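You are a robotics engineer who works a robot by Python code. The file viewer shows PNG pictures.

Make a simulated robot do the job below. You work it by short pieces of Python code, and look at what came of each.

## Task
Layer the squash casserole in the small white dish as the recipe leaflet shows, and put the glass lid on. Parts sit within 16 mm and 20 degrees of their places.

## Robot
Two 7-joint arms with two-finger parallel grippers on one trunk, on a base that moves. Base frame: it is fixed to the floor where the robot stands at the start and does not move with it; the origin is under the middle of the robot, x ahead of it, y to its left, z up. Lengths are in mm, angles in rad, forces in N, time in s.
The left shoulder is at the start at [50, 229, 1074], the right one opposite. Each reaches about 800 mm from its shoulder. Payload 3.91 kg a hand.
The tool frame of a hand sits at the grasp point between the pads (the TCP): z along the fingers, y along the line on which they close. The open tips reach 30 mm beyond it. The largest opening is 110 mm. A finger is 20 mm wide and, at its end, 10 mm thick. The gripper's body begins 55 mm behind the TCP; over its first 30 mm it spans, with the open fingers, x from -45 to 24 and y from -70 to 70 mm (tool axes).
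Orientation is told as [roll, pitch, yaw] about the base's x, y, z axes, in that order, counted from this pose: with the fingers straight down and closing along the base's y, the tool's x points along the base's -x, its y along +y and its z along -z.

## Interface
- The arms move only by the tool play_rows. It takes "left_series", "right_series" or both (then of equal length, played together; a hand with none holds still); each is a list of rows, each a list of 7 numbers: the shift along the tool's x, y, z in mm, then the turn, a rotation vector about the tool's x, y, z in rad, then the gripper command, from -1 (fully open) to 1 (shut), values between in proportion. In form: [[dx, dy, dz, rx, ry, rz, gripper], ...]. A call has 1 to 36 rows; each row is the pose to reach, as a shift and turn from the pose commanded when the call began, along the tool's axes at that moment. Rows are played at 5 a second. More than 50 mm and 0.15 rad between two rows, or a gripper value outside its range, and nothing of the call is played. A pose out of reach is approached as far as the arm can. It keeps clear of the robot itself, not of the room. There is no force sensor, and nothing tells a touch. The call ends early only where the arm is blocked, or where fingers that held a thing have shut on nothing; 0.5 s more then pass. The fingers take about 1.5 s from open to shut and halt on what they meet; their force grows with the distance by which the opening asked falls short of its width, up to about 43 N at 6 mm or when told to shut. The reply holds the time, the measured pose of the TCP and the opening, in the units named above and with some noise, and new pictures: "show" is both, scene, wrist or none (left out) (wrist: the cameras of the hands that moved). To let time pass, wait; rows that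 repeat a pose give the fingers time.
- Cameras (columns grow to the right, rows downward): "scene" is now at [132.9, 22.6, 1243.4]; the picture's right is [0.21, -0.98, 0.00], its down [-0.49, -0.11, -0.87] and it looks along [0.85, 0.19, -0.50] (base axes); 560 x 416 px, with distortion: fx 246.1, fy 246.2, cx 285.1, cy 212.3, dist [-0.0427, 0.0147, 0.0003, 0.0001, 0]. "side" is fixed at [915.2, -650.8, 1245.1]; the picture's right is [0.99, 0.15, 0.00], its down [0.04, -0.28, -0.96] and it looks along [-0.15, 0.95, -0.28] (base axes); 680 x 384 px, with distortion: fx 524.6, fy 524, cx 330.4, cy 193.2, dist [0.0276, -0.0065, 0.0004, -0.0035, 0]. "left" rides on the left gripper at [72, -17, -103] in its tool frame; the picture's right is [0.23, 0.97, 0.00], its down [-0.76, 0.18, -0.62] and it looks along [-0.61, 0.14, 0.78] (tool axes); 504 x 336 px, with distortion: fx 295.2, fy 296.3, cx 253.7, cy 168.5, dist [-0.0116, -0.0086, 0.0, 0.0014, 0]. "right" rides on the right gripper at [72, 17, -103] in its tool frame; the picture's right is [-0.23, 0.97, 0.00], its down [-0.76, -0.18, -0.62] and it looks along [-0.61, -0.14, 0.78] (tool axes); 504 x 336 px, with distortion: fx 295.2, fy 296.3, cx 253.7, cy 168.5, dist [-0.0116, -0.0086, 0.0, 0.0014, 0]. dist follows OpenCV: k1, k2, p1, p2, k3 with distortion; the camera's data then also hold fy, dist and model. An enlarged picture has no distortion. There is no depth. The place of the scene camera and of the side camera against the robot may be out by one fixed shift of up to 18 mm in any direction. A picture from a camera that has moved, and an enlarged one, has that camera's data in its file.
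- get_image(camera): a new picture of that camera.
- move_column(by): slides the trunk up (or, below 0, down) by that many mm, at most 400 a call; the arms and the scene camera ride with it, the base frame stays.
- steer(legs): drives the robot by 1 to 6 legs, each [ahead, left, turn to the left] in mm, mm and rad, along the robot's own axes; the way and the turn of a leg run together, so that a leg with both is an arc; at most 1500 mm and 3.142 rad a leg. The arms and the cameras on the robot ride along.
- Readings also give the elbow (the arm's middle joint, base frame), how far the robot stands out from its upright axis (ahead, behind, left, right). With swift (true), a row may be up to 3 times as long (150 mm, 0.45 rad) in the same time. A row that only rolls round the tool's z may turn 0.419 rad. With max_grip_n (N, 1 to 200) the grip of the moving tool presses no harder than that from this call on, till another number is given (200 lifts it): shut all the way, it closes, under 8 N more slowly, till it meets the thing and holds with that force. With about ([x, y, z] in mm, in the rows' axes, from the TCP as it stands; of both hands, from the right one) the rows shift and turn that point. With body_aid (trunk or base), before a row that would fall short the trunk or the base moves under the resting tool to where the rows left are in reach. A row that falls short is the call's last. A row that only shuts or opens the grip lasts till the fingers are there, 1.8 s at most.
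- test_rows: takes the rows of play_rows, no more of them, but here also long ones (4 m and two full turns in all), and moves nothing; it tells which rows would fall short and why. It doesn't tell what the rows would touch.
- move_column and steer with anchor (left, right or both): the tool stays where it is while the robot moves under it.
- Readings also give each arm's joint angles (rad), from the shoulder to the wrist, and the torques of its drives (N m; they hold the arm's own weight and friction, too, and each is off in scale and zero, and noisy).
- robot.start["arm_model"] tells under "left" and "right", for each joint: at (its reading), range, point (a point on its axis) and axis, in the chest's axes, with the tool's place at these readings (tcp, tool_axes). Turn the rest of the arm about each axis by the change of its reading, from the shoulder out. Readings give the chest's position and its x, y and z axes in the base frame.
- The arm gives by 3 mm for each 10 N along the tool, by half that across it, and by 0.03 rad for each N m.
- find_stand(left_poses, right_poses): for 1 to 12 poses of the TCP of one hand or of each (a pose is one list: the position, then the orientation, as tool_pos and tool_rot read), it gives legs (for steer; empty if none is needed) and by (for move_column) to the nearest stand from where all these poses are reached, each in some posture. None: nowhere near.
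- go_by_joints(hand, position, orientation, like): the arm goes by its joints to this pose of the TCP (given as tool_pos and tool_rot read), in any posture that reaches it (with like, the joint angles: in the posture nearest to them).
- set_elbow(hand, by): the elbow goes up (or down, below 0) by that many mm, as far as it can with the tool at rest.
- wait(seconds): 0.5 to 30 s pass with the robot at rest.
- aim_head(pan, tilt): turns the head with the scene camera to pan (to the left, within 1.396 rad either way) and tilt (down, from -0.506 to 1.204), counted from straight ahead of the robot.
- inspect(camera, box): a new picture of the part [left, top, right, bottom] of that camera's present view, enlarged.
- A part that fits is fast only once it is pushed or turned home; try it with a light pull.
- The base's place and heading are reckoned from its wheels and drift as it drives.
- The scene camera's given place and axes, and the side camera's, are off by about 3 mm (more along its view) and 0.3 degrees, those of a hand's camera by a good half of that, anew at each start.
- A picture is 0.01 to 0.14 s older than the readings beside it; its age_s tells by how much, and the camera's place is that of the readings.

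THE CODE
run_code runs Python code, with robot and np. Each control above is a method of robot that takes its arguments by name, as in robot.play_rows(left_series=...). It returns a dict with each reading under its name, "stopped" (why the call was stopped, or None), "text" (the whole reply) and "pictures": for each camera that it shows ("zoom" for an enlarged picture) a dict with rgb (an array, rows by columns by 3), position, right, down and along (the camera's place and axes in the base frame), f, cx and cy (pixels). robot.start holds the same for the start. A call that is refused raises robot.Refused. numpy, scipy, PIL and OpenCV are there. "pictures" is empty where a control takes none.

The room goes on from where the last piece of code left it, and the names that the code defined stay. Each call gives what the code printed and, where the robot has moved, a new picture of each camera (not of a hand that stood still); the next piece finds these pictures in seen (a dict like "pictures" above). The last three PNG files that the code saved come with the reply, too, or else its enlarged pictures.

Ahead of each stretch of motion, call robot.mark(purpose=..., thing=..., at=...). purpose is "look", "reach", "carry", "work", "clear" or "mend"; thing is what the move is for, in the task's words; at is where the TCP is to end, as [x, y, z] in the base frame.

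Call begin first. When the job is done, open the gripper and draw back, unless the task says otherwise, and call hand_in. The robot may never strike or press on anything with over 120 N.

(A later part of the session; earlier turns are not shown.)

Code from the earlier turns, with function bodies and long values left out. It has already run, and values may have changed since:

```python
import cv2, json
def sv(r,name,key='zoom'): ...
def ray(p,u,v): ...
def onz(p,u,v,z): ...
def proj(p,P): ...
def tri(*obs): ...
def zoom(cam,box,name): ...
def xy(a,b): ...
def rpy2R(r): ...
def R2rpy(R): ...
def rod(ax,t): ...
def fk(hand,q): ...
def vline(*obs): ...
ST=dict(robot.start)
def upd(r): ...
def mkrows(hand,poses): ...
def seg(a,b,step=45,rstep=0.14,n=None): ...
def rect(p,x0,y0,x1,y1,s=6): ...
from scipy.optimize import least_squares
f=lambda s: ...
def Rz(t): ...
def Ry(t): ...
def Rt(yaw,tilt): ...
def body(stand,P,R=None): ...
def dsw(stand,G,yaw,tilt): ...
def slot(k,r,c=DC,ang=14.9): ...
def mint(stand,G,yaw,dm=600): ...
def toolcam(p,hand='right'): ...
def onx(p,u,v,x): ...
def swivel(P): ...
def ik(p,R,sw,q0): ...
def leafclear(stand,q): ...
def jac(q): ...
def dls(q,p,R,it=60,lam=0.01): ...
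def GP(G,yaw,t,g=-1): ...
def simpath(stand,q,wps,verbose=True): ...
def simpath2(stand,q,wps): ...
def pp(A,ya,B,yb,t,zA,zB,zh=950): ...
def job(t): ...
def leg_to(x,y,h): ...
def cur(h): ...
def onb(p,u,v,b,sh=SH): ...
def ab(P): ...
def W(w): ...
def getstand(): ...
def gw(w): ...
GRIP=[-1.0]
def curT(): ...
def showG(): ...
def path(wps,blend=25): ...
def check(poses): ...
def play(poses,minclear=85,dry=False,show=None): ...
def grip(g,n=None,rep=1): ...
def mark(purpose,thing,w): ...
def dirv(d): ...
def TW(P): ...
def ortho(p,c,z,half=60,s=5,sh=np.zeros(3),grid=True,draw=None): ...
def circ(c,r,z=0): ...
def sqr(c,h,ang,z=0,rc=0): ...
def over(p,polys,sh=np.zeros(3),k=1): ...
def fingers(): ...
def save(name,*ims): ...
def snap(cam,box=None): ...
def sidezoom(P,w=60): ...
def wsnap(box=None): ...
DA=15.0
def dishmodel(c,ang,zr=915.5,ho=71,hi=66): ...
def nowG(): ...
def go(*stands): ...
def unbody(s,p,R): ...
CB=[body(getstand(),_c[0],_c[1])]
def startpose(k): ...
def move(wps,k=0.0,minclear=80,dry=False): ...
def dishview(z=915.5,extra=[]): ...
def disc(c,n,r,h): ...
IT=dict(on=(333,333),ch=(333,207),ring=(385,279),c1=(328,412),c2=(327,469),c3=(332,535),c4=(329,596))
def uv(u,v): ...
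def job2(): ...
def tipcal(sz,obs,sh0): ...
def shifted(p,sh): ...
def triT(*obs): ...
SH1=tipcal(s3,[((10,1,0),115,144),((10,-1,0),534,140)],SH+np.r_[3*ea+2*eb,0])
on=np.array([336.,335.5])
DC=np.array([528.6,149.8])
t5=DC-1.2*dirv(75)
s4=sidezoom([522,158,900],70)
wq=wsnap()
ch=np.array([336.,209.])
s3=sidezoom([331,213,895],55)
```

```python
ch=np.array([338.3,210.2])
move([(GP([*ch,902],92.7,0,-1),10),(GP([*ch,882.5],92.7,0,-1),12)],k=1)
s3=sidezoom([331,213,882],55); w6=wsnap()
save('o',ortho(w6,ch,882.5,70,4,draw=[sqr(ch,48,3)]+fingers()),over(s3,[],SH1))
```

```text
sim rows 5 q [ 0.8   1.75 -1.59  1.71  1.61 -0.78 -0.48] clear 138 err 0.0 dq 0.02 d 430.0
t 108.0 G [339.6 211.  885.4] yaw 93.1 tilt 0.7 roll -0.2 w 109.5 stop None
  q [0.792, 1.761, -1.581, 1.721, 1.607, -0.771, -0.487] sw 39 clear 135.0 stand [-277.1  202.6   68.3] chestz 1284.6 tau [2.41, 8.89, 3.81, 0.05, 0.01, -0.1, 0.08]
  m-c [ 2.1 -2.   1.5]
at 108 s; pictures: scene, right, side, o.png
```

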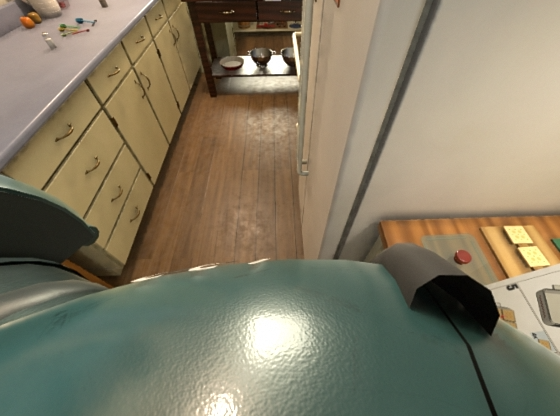

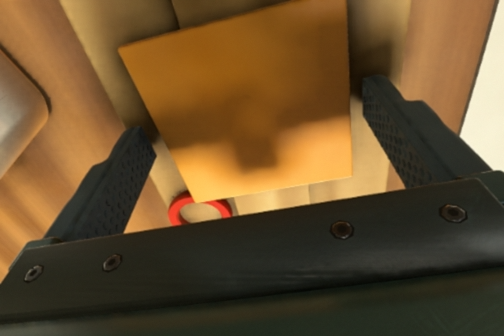

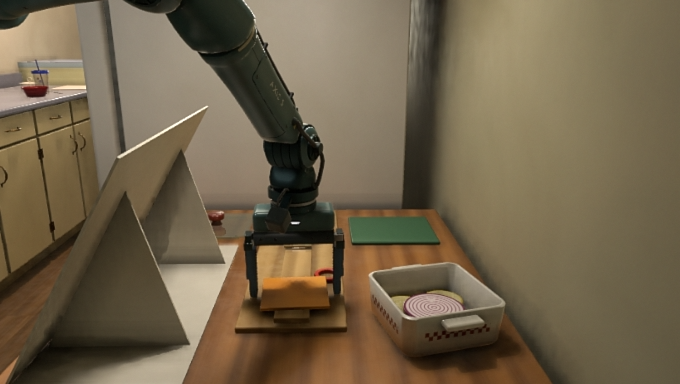

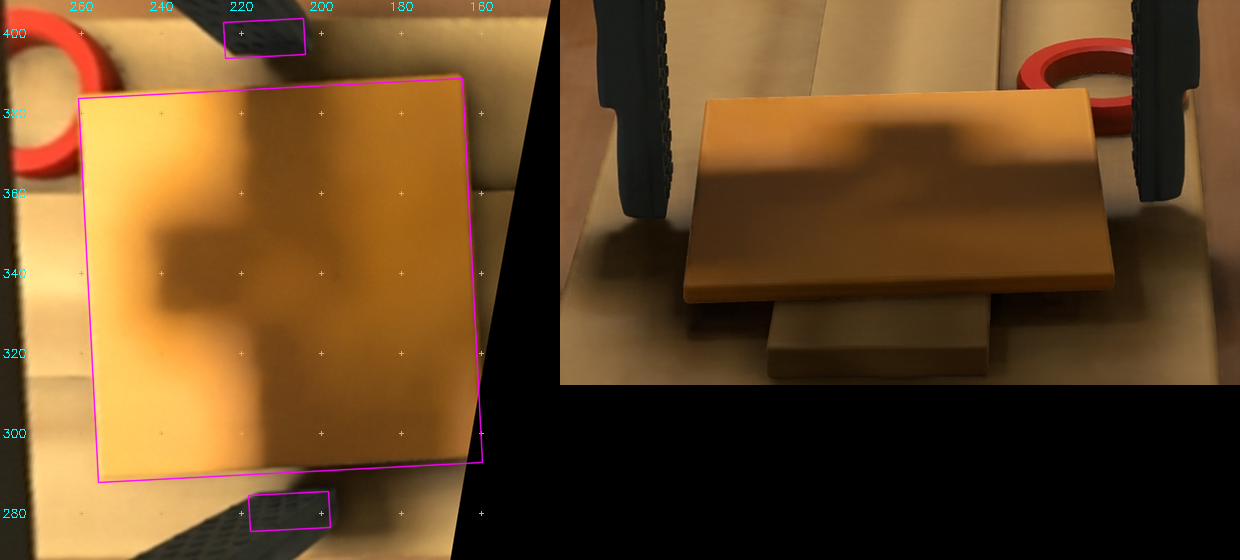

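```python
def nudge_grip(d,g,n=None):
    """small shift d (table frame), then the grip, in one call"""
    p,R,g0=startpose(0); dt=R.T@np.array(d,float); kw={} if n is None else dict(max_grip_n=n)
    rows=[[*map(float,dt),0,0,0,float(g0)],[*map(float,dt),0,0,0,float(g)]]
    r=robot.play_rows(right_series=rows,**kw); upd(r); GRIP[0]=g; pb,Rb=CB[0]; CB[0]=(pb+Rb@dt,Rb); showG(); return r
nudge_grip([0,-0.5,-2.5],1,8)
s3=sidezoom([331,213,882],55); save('o1',wsnap()['rgb'],s3['rgb'])
assert 90<ST['right_grip_width']<99
mark('carry','cheese slice',GP([*DC,894],105,0))
move([(GP([*ch,912],93,0,1),16),(GP([ch[0]+30,ch[1]-10,945],95,0,1),26),(GP([*DC,938],105,0,1),34)])
w4,s4=dishview(extra=[circ(DC+42.4*dirv(60+90*k),28.1) for k in range(4)])
```

```text
t 109.5 G [339.  210.5 881.5] yaw 93.1 tilt 0.6 roll -0.2 w 95.2 stop None
  q [0.789, 1.752, -1.587, 1.712, 1.609, -0.764, -0.489] sw 39 clear 135.0 stand [-277.2  202.5   68.3] chestz 1284.6 tau [2.78, 8.82, 3.8, -0.13, 0.11, -0.17, 0.02]
sim rows 11 q [ 0.92  1.48 -1.49  0.66  2.   -1.19 -1.54] clear 138 err 0.1 dq 0.23 d 590.0
t 112.2 G [530.3 149.4 938.5] yaw 105.5 tilt 0.6 roll -0.5 w 95.2 stop None
  q [0.887, 1.478, -1.452, 0.654, 2.012, -1.185, -1.567] sw 30 clear 134.0 stand [-277.3  202.4   68.3] chestz 1284.6 tau [5.03, 10.97, 2.89, -1.75, -0.01, -0.16, 0.09]
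  m-c [ 1.7 -0.6  0.5]
at 112 s; pictures: scene, right, side, o1.png, o.png
```

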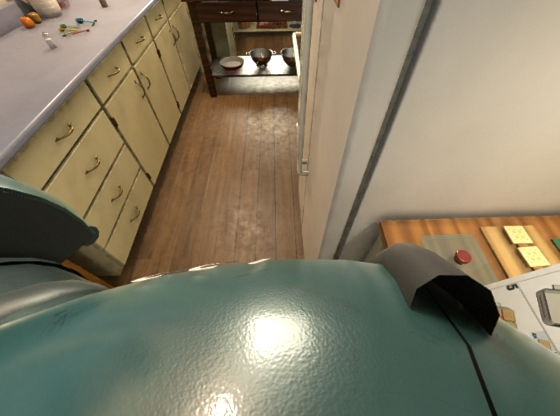

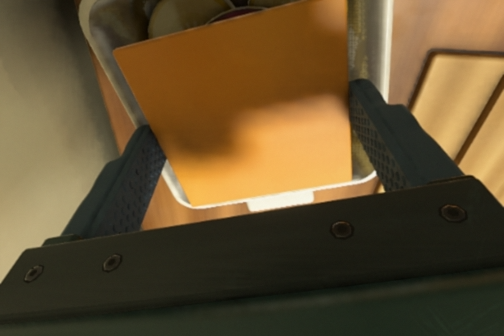

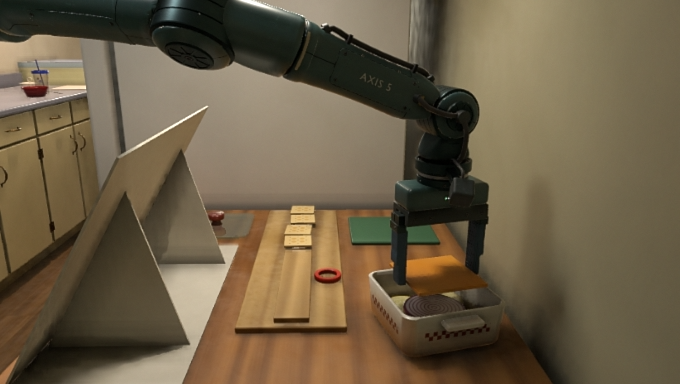

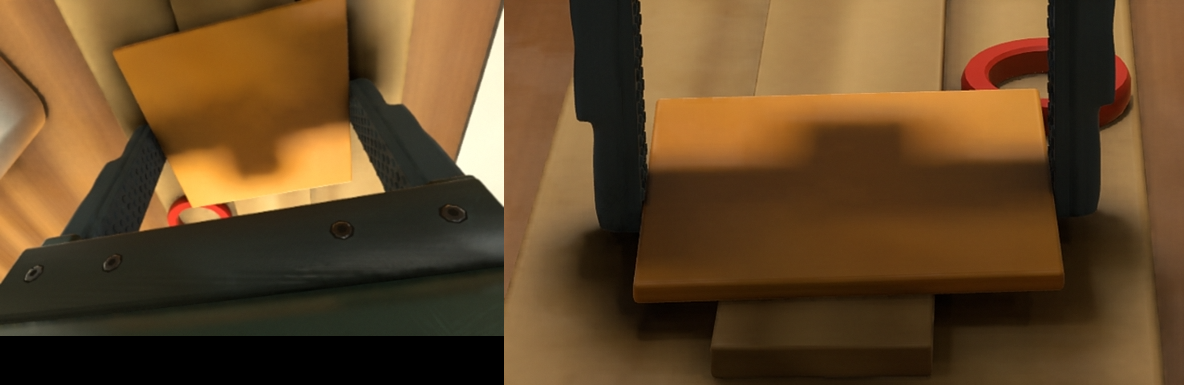

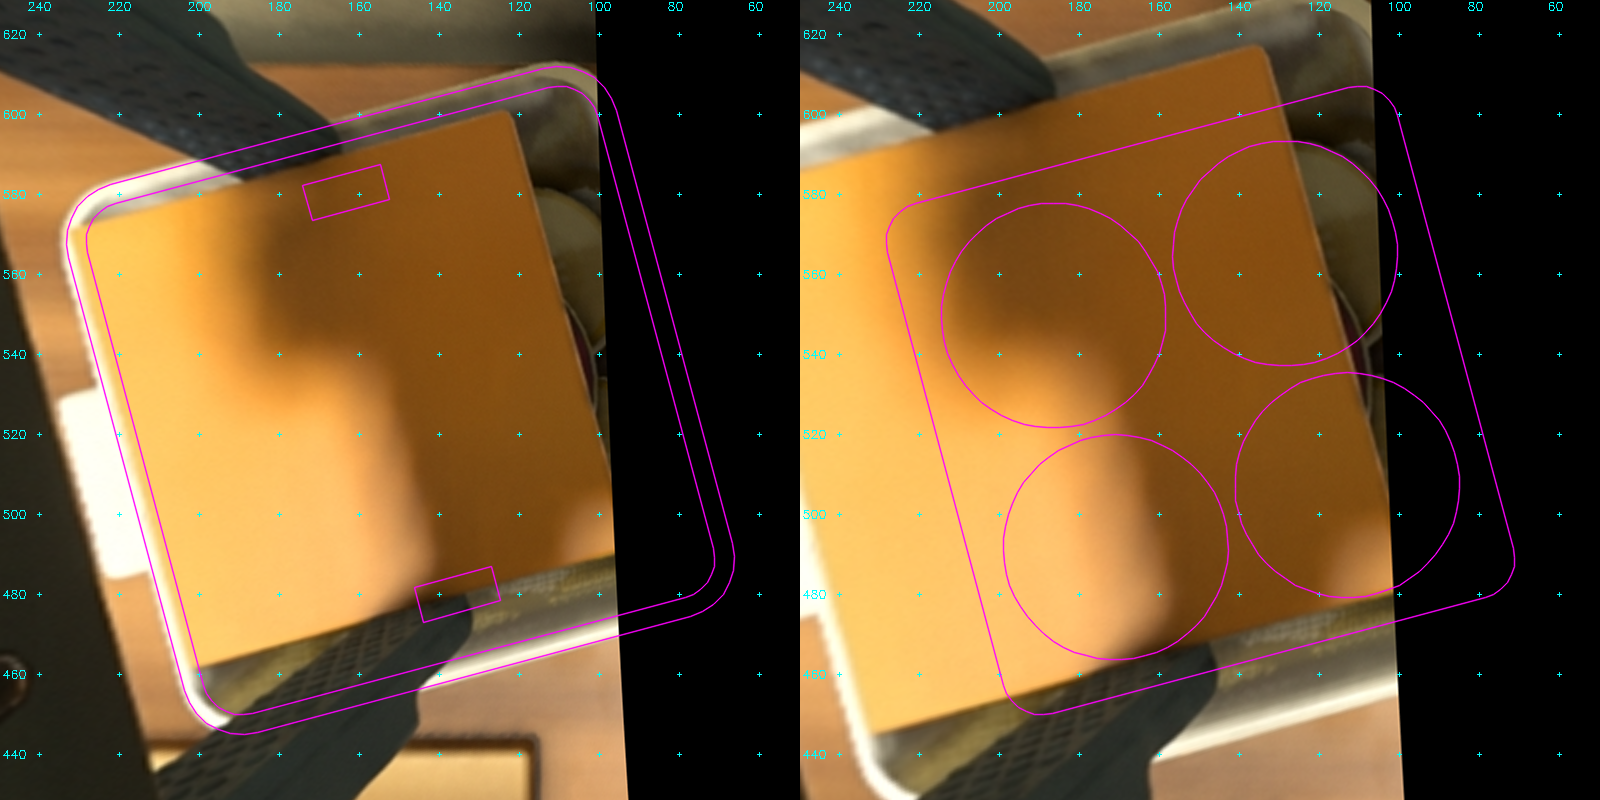

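```python
DC=np.array([529.2,150.])
move([(GP([*DC,903],104.7,0,1),14),(GP([*DC,892.3],104.7,0,1),8)],k=1)
s4=sidezoom([522,158,900],70); wq=wsnap()
mark('clear','cheese slice',GP([*DC,940],105,0))
grip(gw(101))
c1=np.array([333.,415.])
mark('reach','cracker',GP([*c1,884],91,0))
move([(GP([*(DC+[-1,0]),935],104.7,0,gw(101)),18),(GP([500,185,950],103,0,gw(95)),30),(GP([370,365,935],93,0,gw(68)),40),(GP([*c1,910],91.5,0,gw(66)),30)],k=0.5)
s3=sidezoom([327,419,893],40)
save('o1',wq['rgb'],s4['rgb'],sidezoom([522,158,900],70)['rgb'])
save('o',ortho(wsnap(),c1,882.5,50,6,draw=[sqr(c1,25,1.5)]+fingers()),over(s3,fingers()+[sqr(c1,25,1.5,882.5),sqr(c1,25,1.5,878)],SH1))
```

```text
sim rows 6 q [ 0.79  1.34 -1.47  0.48  2.12 -1.14 -1.64] clear 112 err 0.0 dq 0.04 d 602.0
t 113.7 G [530.8 150.6 892.3] yaw 105.0 tilt 0.6 roll -0.3 w 95.2 stop None
  q [0.775, 1.351, -1.45, 0.487, 2.121, -1.129, -1.644] sw 35 clear 110.0 stand [-277.1  202.5   68.3] chestz 1284.6 tau [5.06, 12.44, 1.63, -2.03, -0.05, -0.06, 0.09]
  m-c [ 3.1 -0.4  0.5]
t 114.3 G [530.4 151.1 891.9] yaw 105.0 tilt 0.5 roll -0.3 w 101.2 stop None
  q [0.775, 1.353, -1.45, 0.49, 2.121, -1.127, -1.642] sw 35 clear 110.0 stand [-277.5  202.4   68.3] chestz 1284.6 tau [5.59, 12.08, 2.09, -2.14, 0.15, 0.4, 0.08]
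sim rows 14 q [ 1.01  1.28 -1.37  1.45  1.45 -1.22 -0.22] clear 116 err 0.0 dq 0.16 d 482.0
t 117.5 G [331.3 413.2 912.9] yaw 92.1 tilt 0.7 roll -0.4 w 68.3 stop None
  q [1.035, 1.302, -1.407, 1.494, 1.449, -1.196, -0.209] sw 10 clear 119.0 stand [-277.2  202.5   68.3] chestz 1284.5 tau [8.47, 5.91, 5.35, 1.29, 0.07, -0.04, 0.04]
  m-c [-0.6 -2.1  3. ]
at 117 s; pictures: scene, right, side, o1.png, o.png
```

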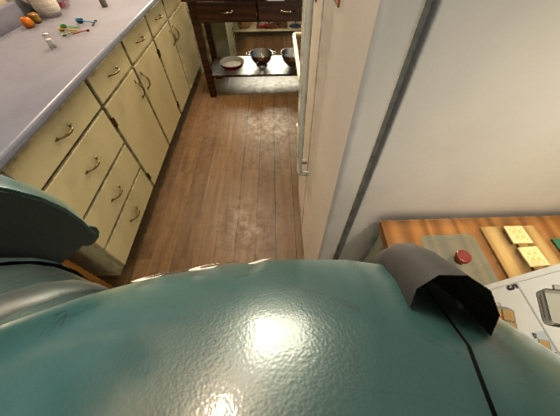

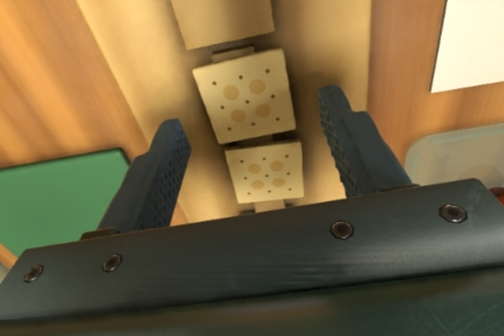

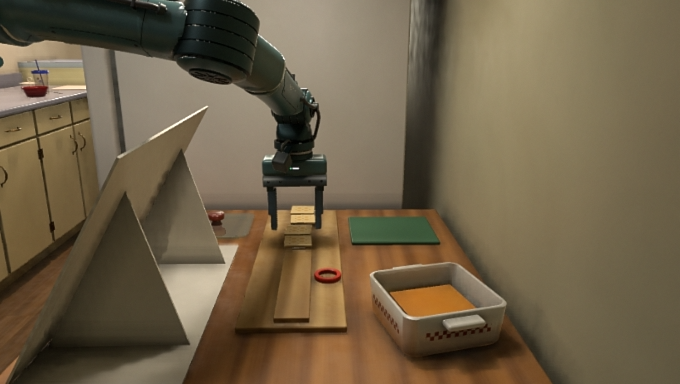

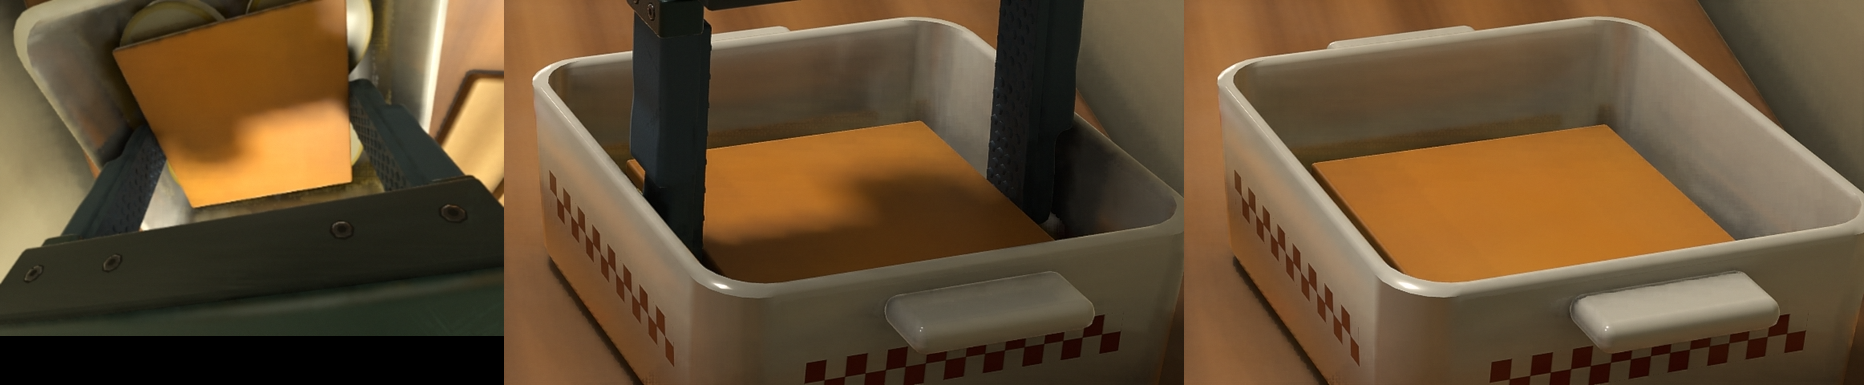

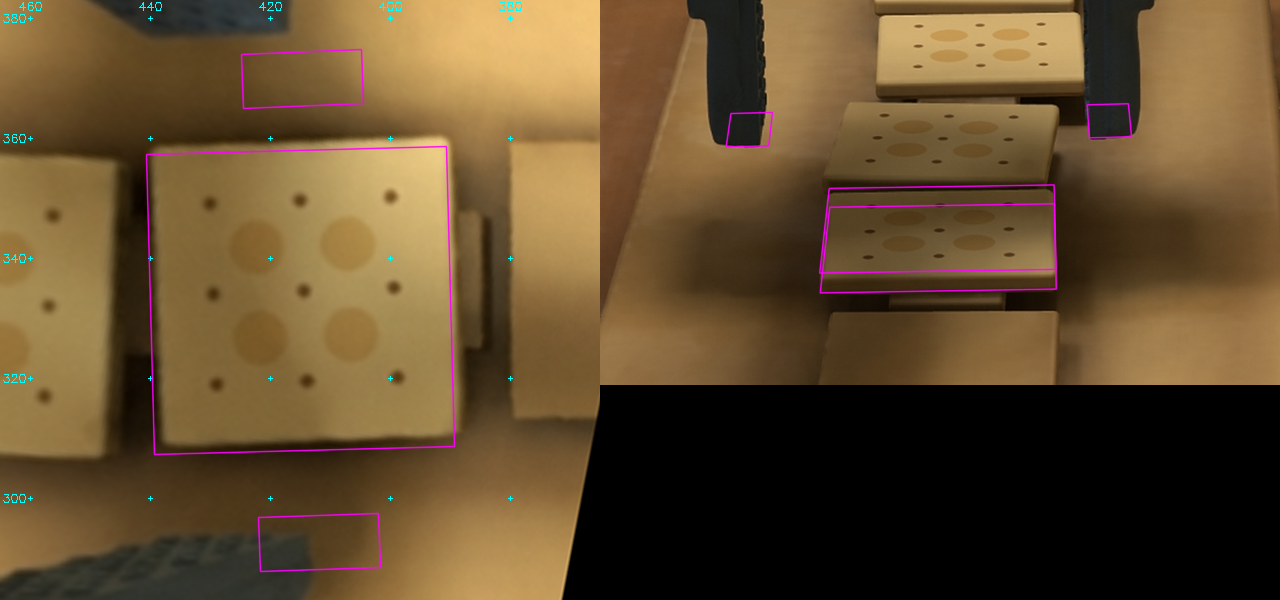

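```python
def crk(c,z,ang,p=None,verbose=True):
    p=p or wsnap(); s=6; half=32
    im=ortho(p,c,z,half,s,grid=False).astype(float).mean(2)
    dog=(cv2.GaussianBlur(im,(0,0),12)-cv2.GaussianBlur(im,(0,0),4))/(cv2.GaussianBlur(im,(0,0),12)+20)
    grid=np.array([(i,j) for i in(-15,0,15) for j in(-15,0,15)],float)
    def pts(a,b,t): return np.array([a,b])+grid[:,:1]*dirv(t)+grid[:,1:]*dirv(t+90)
    best=(-9,)
    for da in np.arange(-7,7.1,.5):
        for db in np.arange(-7,7.1,.5):
            for t in np.arange(ang-6,ang+6.1,2):
                q=((half-pts(da,db,t))*s).round().astype(int); sc_=np.minimum(dog[q[:,0],q[:,1]],.15).sum()
                if sc_>best[0]: best=(sc_,da,db,t,q)
    H=[];Gi=[]
    for k,(i,j) in enumerate(best[4]):
        w=dog[i-9:i+10,j-9:j+10]; m=w.max()
        if m<0.06: continue
        w=np.maximum(w-0.5*m,0); ii,jj=np.mgrid[i-9:i+10,j-9:j+10]
        H.append([c[0]+half-(w*ii).sum()/w.sum()/s,c[1]+half-(w*jj).sum()/w.sum()/s,z]); Gi.append(k)
    U=proj(p,TW(H))
    r=least_squares(lambda x:(proj(p,TW(np.c_[pts(x[0],x[1],x[3])[Gi],np.full(len(Gi),x[2])]))-U).ravel(),[c[0]+best[1],c[1]+best[2],z,best[3]],loss='soft_l1',f_scale=0.3)
    if verbose: print('cracker',r.x.round(1),'n',len(Gi),'rms',np.sqrt((r.fun**2).mean()).round(2),'rel G',(r.x[:3]-nowG()).round(1))
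    return r.x
x=crk(c1,882.5,2)
SH2=tipcal(s3,[((10,1,0),161,146),((10,-1,0),490,137)],SH1); w6=wsnap()
print(triT((shifted(s3,SH2),339.5,230),(w6,*proj(w6,TW(x[:3]))[0])))
```

```text
cracker [334.5 414.1 883.1   2.2] n 9 rms 0.04 rel G [  3.3   1.  -29.8]
(array([334.1, 414.5, 882.2]), [0.5, 0.5])
at 117 s; pictures: none, as the robot has not moved
```

```python
def pickcracker(x,tilt,dz=0.8):
    yaw=90+x[3]-0.4
    move([(GP([x[0],x[1],x[2]+15],yaw,tilt,gw(66)),11),(GP([x[0],x[1],x[2]+dz],yaw,tilt,gw(66)),11)],k=1)
    y=crk(x[:2],x[2],x[3]); e=y[2]+dz-nowG()[2]
    s3=sidezoom([x[0]-6,x[1]+4,884],40)
    assert abs(e)<4
    if abs(e)>0.8: nudge_grip([0,0,e],1,7)
    else: grip(1,7)
    y=crk(x[:2],x[2],x[3]); save('o1',wsnap()['rgb'],s3['rgb'],sidezoom([x[0]-6,x[1]+4,884],40)['rgb'])
    assert 46<ST['right_grip_width']<53
    return y[:3]-nowG(),yaw
rel,yaw=pickcracker(x,0)
DC=np.array([530.3,150.3]); t6=uv(-27,-27)
mark('carry','cracker',GP([*t6,898],105,0))
move([(GP([x[0],x[1],908],yaw,0,1),16),(GP([x[0]+25,x[1]-45,942],94,0,1),30),(GP([*(t6+[-1,0]),935],104.5,0,1),40)])
w4,s4=dishview(); save('o2',ortho(w4,DC,892,100,4,draw=[sqr(DC,48,DA)]+fingers()))
```

```text
sim rows 5 q [ 1.    1.24 -1.43  1.4   1.45 -1.15 -0.24] clear 112 err 0.0 dq 0.03 d 492.0
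t 118.8 G [333.7 413.7 880.7] yaw 92.1 tilt 0.7 roll -0.4 w 65.4 stop None
  q [0.984, 1.251, -1.419, 1.415, 1.445, -1.129, -0.237] sw 12 clear 109.0 stand [-277.2  202.6   68.3] chestz 1284.5 tau [8.75, 6.49, 4.8, 1.18, -0.03, -0.06, 0.08]
  m-c [-1.6 -2.9 -0.3]
cracker [333.2 412.9 882.    2.2] n 9 rms 0.04 rel G [-0.5 -0.8  1.3]
t 120.2 G [335.6 413.8 885.1] yaw 92.0 tilt 0.7 roll -0.5 w 49.8 stop None
  q [0.988, 1.253, -1.415, 1.415, 1.445, -1.136, -0.237] sw 12 clear 110.0 stand [-277.2  202.5   68.3] chestz 1284.5 tau [9.64, 5.5, 5.18, 0.83, 0.04, -0.18, 0.06]
cracker [336.5 413.  884.2   2. ] n 9 rms 0.05 rel G [ 0.9 -0.8 -0.9]
sim rows 13 q [ 0.89  1.6  -1.58  0.83  2.1  -1.09 -1.53] clear 112 err 0.0 dq 0.17 d 574.0
t 123.3 G [513.1 116.5 936.3] yaw 104.9 tilt 0.4 roll -0.2 w 49.3 stop None
  q [0.826, 1.597, -1.525, 0.808, 2.119, -1.096, -1.566] sw 38 clear 150.0 stand [-277.1  202.6   68.3] chestz 1284.5 tau [3.67, 11.73, 3.14, -2.04, -0.02, -0.05, 0.08]
  m-c [ 2.8 -1.   1.3]
at 123 s; pictures: scene, right, side, o1.png, o.png, o2.png
```

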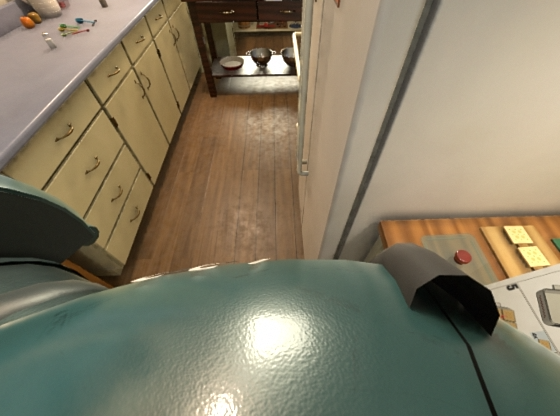

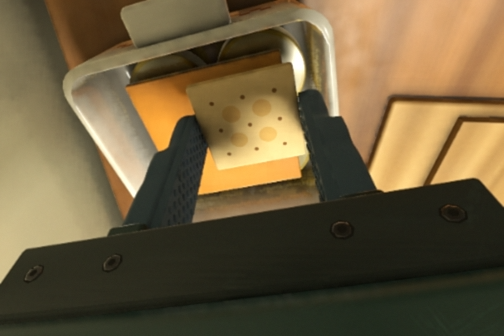

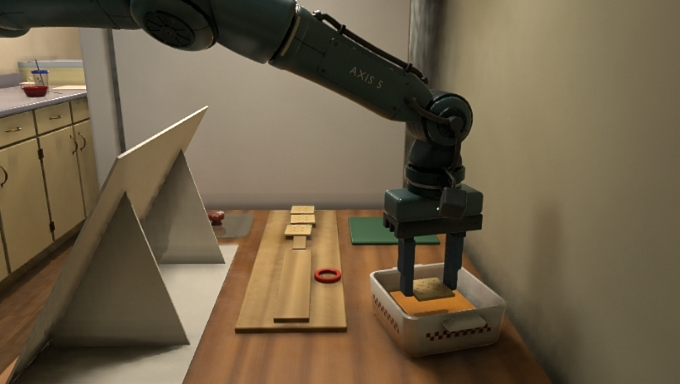

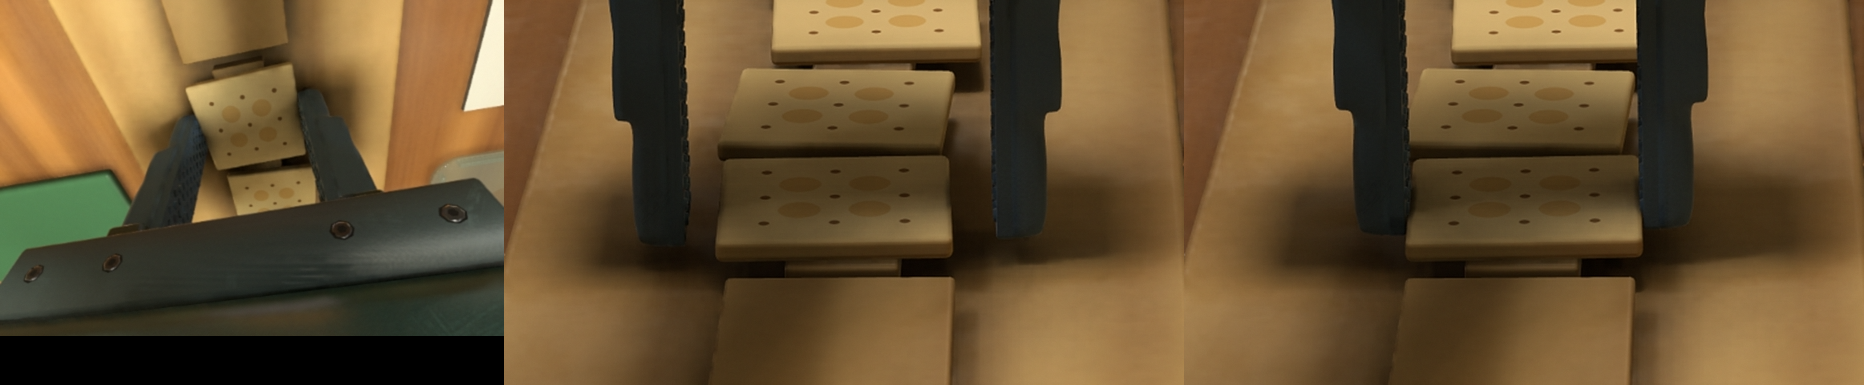

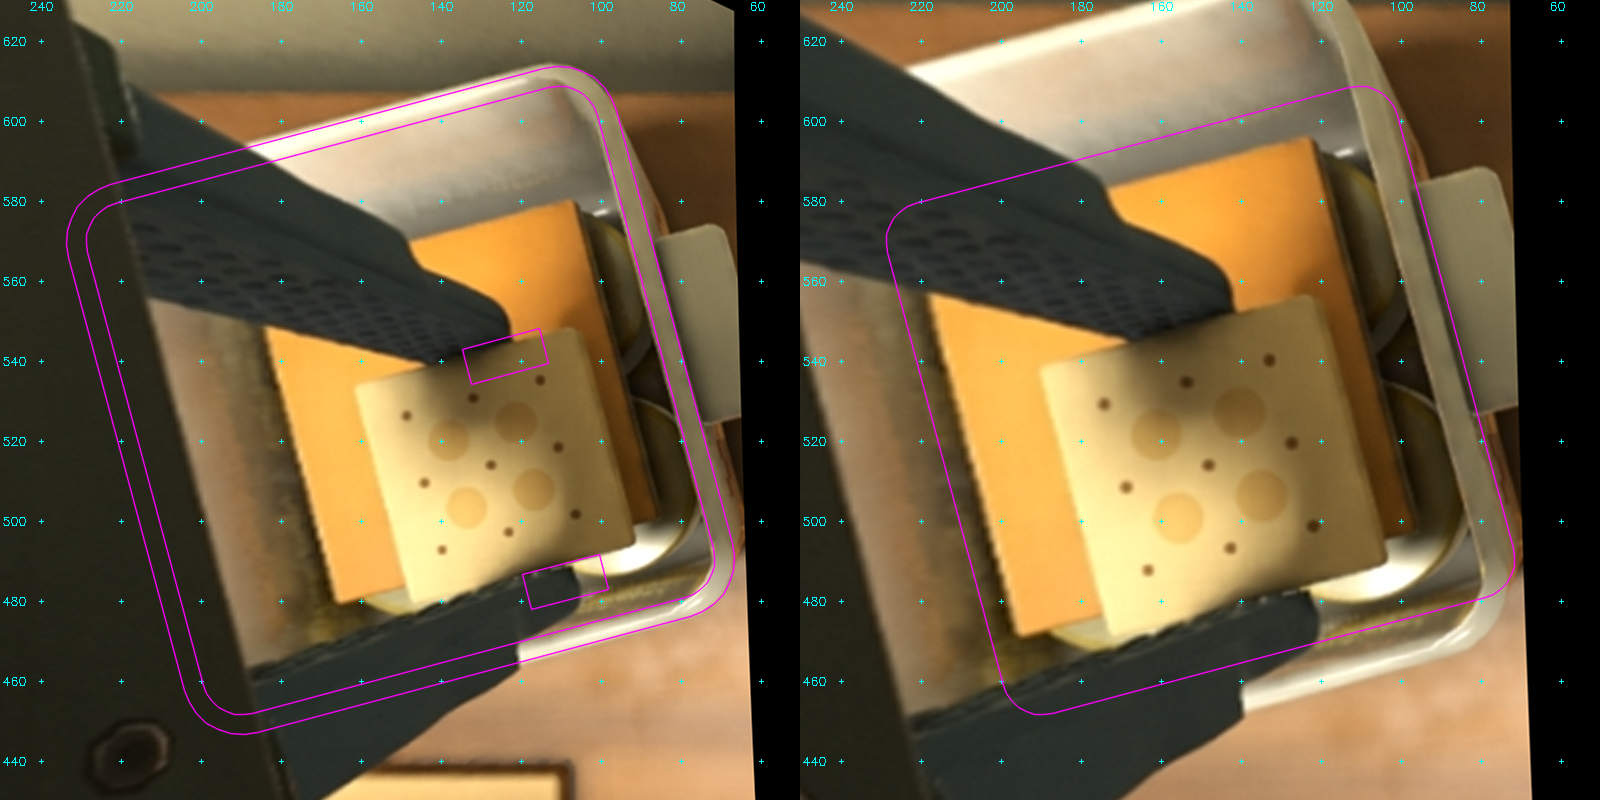

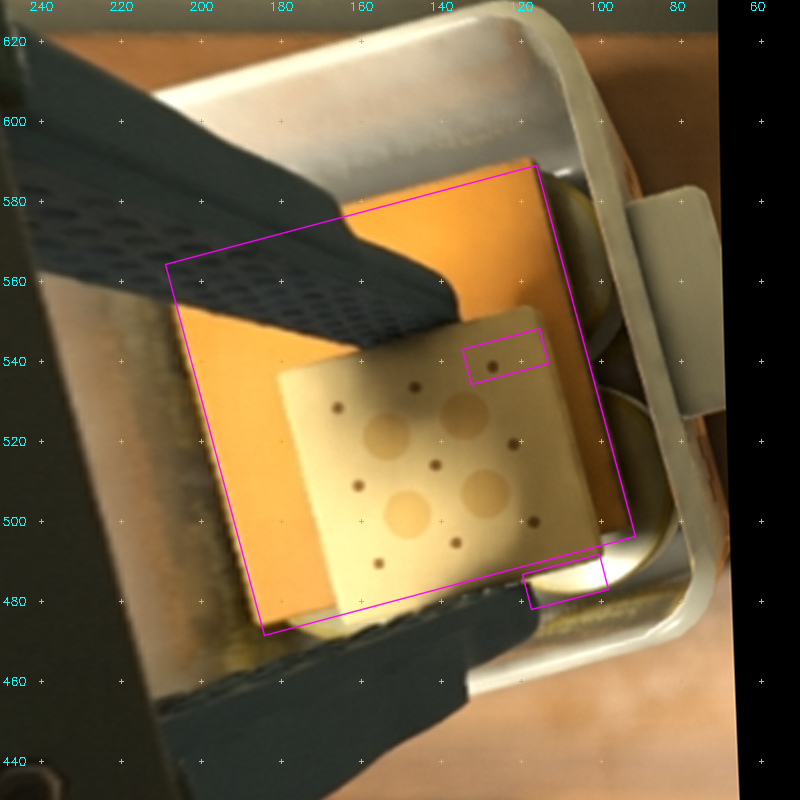

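```python
DC=np.array([531.2,150.7])
def placecracker(tgt,z,yaw,tilt,nxt,nyaw,ntilt,back,nw=66,thing='cracker'):
    G=nowG(); y=crk(G[:2],G[2]-1,DA); t=np.array(tgt)-(y[:2]-G[:2])
    move([(GP([*t,z+12],yaw,tilt,1),13),(GP([*t,z],yaw,tilt,1),8)],k=1)
    s4=sidezoom([522,158,900],70); wq=wsnap()
    mark('clear','cracker',GP([*t,940],yaw,tilt))
    grip(gw(55)); wq2=wsnap(); crk(tgt,z-1,DA,wq2)
    mark('reach',thing,GP([*nxt[:2],nxt[2]-26],nyaw,ntilt))
    d=np.array(nxt[:2])-t; d/=np.linalg.norm(d)
    move([(GP([*t,z+8],yaw,tilt,gw(55)),10),(GP([*(t+back),935],yaw,tilt,gw(55)),20),(GP([*(t+back+35*d),948],yaw+.12*(nyaw-yaw),tilt,gw(56)),30),(GP([*(np.array(nxt[:2])-50*d),932],nyaw+.1*(yaw-nyaw),ntilt,gw(nw)),42),(GP(nxt,nyaw,ntilt,gw(nw)),30)],k=1)
    save('o1',wq['rgb'],wq2['rgb'],sidezoom([522,158,900],70)['rgb'])
c2=np.array([332.5,471.5])
placecracker(uv(-26.7,-27),899.4,104.5,0,[*c2,909],87,0,4*dirv(15))
x=crk(c2,882.5,-3)
```

```text
cracker [514.2 116.1 935.1  14.9] n 9 rms 0.06 rel G [ 1.1 -0.4 -1.2]
sim rows 5 q [ 0.77  1.51 -1.58  0.72  2.21 -1.03 -1.6 ] clear 138 err 0.0 dq 0.03 d 585.0
t 124.4 G [512.2 118.4 898.9] yaw 104.9 tilt 0.4 roll -0.3 w 49.3 stop None
  q [0.757, 1.515, -1.571, 0.733, 2.22, -1.025, -1.611] sw 44 clear 135.0 stand [-277.1  202.6   68.3] chestz 1284.5 tau [2.77, 11.3, 1.91, -2.91, 0.04, -0.01, 0.0]
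  m-c [ 3.6 -0.9  0.8]
t 125.0 G [512.  118.4 898.8] yaw 104.9 tilt 0.4 roll -0.3 w 55.3 stop None
  q [0.757, 1.517, -1.571, 0.733, 2.22, -1.025, -1.611] sw 44 clear 136.0 stand [-277.2  202.5   68.3] chestz 1284.5 tau [3.74, 12.49, 2.22, -2.57, 0.02, -0.14, 0.07]
cracker [513.1 117.7 897.8  14.9] n 9 rms 0.05 rel G [ 1.1 -0.7 -1. ]
sim rows 15 q [ 1.05  1.1  -1.33  1.28  1.41 -1.29 -0.16] clear 102 err 0.0 dq 0.17 d 514.0
t 128.5 G [329.  470.4 911.9] yaw 87.7 tilt 0.5 roll -0.2 w 64.4 stop None
  q [1.028, 1.115, -1.302, 1.318, 1.396, -1.29, -0.145] sw 2 clear 98.0 stand [-277.1  202.5   68.3] chestz 1284.9 tau [10.65, 5.75, 5.29, 1.54, 0.04, -0.07, 0.07]
  m-c [-0.2 -2.2  3.6]
cracker [332.9 471.  884.1  -2.8] n 9 rms 0.03 rel G [  3.9   0.7 -27.8]
at 128 s; pictures: scene, right, side, o1.png
```

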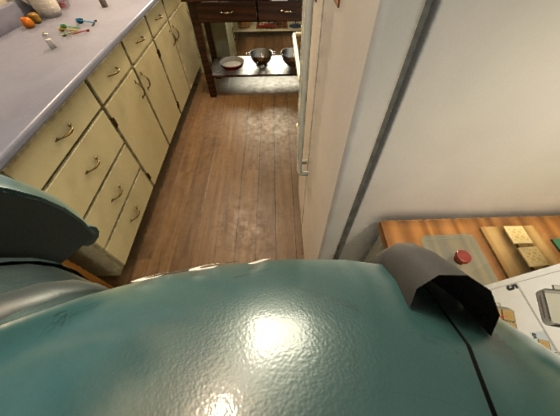

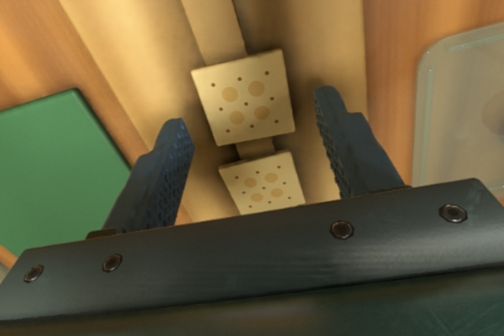

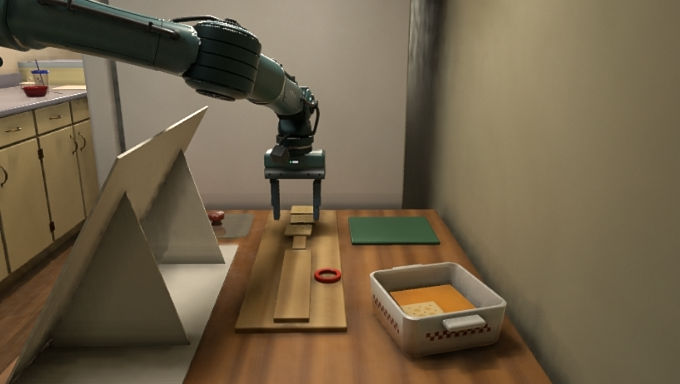

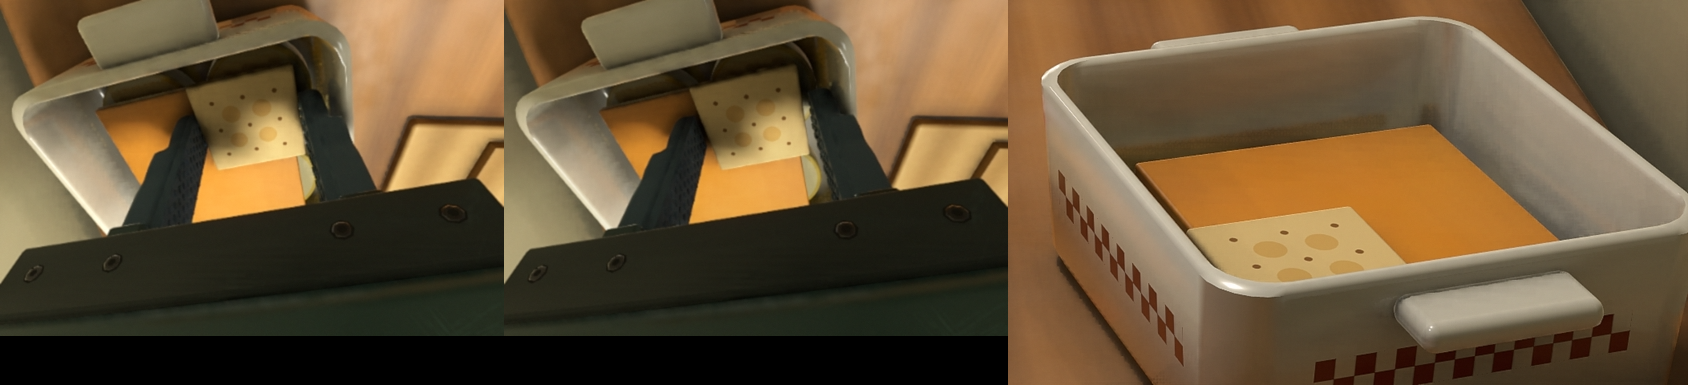

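```python
s=getstand(); st=curT(); q0=np.array(ST['right_joint angles'])
IT.update(c2=(333,471),c3=(337,537),c4=(334,598),ring=(387,281))
w=[st,GP([333,471,884],87,0)]+pp(IT['c2'],87,uv(-27,27),105,0,885,899,940)[2:]+pp(IT['c4'],90,uv(27,-27),15,10,886,900,940)+pp(IT['c3'],93,uv(27,27),15,7,886,905,940)+pp(IT['ring'],15,DC,15,3,878,906,940)
for sw in (2,12,20,28):
    q,e=ik(*body(s,st[0]-[0,0,3],st[1]),sw,q0); o=simpath2(s,q,w)
    print(sw,'dz',(fk('right',q)[2][3,2]-fk('right',q0)[2][3,2]).round(),'err',round(max(x_[1] for x_ in o),1),'dq',round(max(x_[2] for x_ in o),2),[(int(x_[0]),*[round(float(x_[3][j]),1) for j in(0,1,3,4)]) for x_ in o[0::3]])
```

```text
2 dz -1.0 err 0.1 dq 0.2 [(89, 1.0, 1.1, 1.2, 1.4), (137, 0.8, 1.5, 0.9, 2.0), (65, 1.1, 0.7, 0.8, 1.4), (115, 0.7, 1.4, 0.5, 2.2), (77, 1.0, 0.9, 1.0, 1.4), (116, 0.8, 1.4, 0.6, 1.9), (143, 0.7, 1.6, 1.5, 1.6), (127, 0.7, 1.5, 0.7, 2.1)]
12 dz 27.0 err 0.0 dq 0.2 [(111, 1.2, 1.1, 1.2, 1.5), (140, 1.1, 1.5, 0.9, 2.1), (88, 1.2, 0.7, 0.8, 1.7), (121, 1.0, 1.4, 0.5, 2.4), (106, 1.3, 0.9, 1.0, 1.6), (125, 1.1, 1.4, 0.6, 2.1), (145, 1.2, 1.6, 1.5, 1.6), (133, 1.1, 1.5, 0.7, 2.2)]
20 dz 49.0 err 0.1 dq 0.2 [(128, 1.4, 1.1, 1.2, 1.7), (142, 1.3, 1.5, 0.9, 2.1), (101, 1.3, 0.7, 0.8, 1.9), (125, 1.1, 1.4, 0.5, 2.6), (126, 1.4, 0.9, 1.0, 1.8), (131, 1.3, 1.4, 0.6, 2.3), (147, 1.6, 1.5, 1.5, 1.6), (139, 1.4, 1.4, 0.7, 2.3)]
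28 dz 69.0 err 0.1 dq 0.29 [(135, 1.5, 1.0, 1.2, 1.8), (145, 1.6, 1.5, 0.9, 2.1), (107, 1.4, 0.7, 0.8, 2.1), (128, 1.3, 1.4, 0.5, 2.7), (131, 1.6, 0.9, 1.0, 2.0), (137, 1.4, 1.3, 0.6, 2.5), (139, 1.9, 1.5, 1.5, 1.6), (143, 1.6, 1.4, 0.7, 2.5)]
at 128 s; pictures: none, as the robot has not moved
```

```python
r=robot.set_elbow(hand='right',by=50); upd(r); showG()
x=crk(c2,882.5,-3)
rel,yaw=pickcracker(x,0)
t7=uv(-27,27)
mark('carry','cracker',GP([*t7,898],105,0))
move([(GP([x[0],x[1],908],yaw,0,1),16),(GP([x[0]+22,x[1]-45,942],90,0,1),30),(GP([*(t7+[-2,0]),935],104.5,0,1),40)])
w4,s4=dishview(); crk(uv(-27,-27),897.5,DA,w4); save('o2',ortho(w4,DC,897.5,100,4,draw=[sqr(uv(-27,-27),25,DA),sqr(uv(-27,27),25,DA)]+fingers()))
```

```text
t 129.7 G [329.1 470.  911.7] yaw 87.2 tilt 0.4 roll -0.2 w 64.4 stop None
  q [1.433, 1.11, -1.908, 1.318, 1.625, -1.1, -0.124] sw 20 clear 135.0 stand [-276.7  204.3   68.3] chestz 1285.8 tau [10.78, 1.15, 5.11, -0.19, 0.15, -0.16, 0.0]
cracker [333.  470.9 883.9  -2.9] n 9 rms 0.05 rel G [  3.8   0.9 -27.8]
sim rows 4 q [ 1.37  1.06 -1.91  1.23  1.65 -1.05 -0.16] clear 130 err 0.0 dq 0.03 d 521.0
t 130.9 G [333.8 472.  884.9] yaw 87.2 tilt 0.4 roll -0.1 w 64.4 stop None
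  q [1.363, 1.063, -1.897, 1.232, 1.644, -1.049, -0.164] sw 21 clear 125.0 stand [-276.7  204.1   68.3] chestz 1285.8 tau [11.64, 1.62, 4.51, 0.05, -0.01, -0.07, 0.08]
  m-c [ 0.3 -3.1  3.6]
cracker [332.1 470.8 883.3  -2.9] n 9 rms 0.04 rel G [-1.7 -1.3 -1.6]
t 132.4 G [334.1 472.4 883. ] yaw 87.2 tilt 0.4 roll -0.1 w 49.5 stop None
  q [1.36, 1.061, -1.897, 1.23, 1.644, -1.047, -0.164] sw 22 clear 125.0 stand [-276.7  204.1   68.3] chestz 1285.8 tau [11.77, 1.86, 4.57, -0.03, 0.08, -0.15, 0.04]
cracker [334.8 470.9 882.6  -3. ] n 9 rms 0.05 rel G [ 0.8 -1.5 -0.4]
sim rows 13 q [ 1.39  1.59 -1.97  0.97  1.92 -1.11 -1.34] clear 129 err 0.0 dq 0.16 d 559.0
t 135.4 G [499.7 167.1 932.8] yaw 104.7 tilt 0.5 roll -0.3 w 49.5 stop None
  q [1.337, 1.588, -1.918, 0.948, 1.948, -1.105, -1.37] sw 30 clear 148.0 stand [-277.6  203.1   68.3] chestz 1284.6 tau [4.03, 3.97, 3.7, -1.19, -0.02, -0.05, 0.08]
  m-c [ 4.4 -1.9 -2.2]
cracker [512.7 117.8 896.8  14.6] n 6 rms 1.24 rel G [ 13.  -49.4 -36. ]
at 135 s; pictures: scene, right, side, o1.png, o.png, o2.png
```

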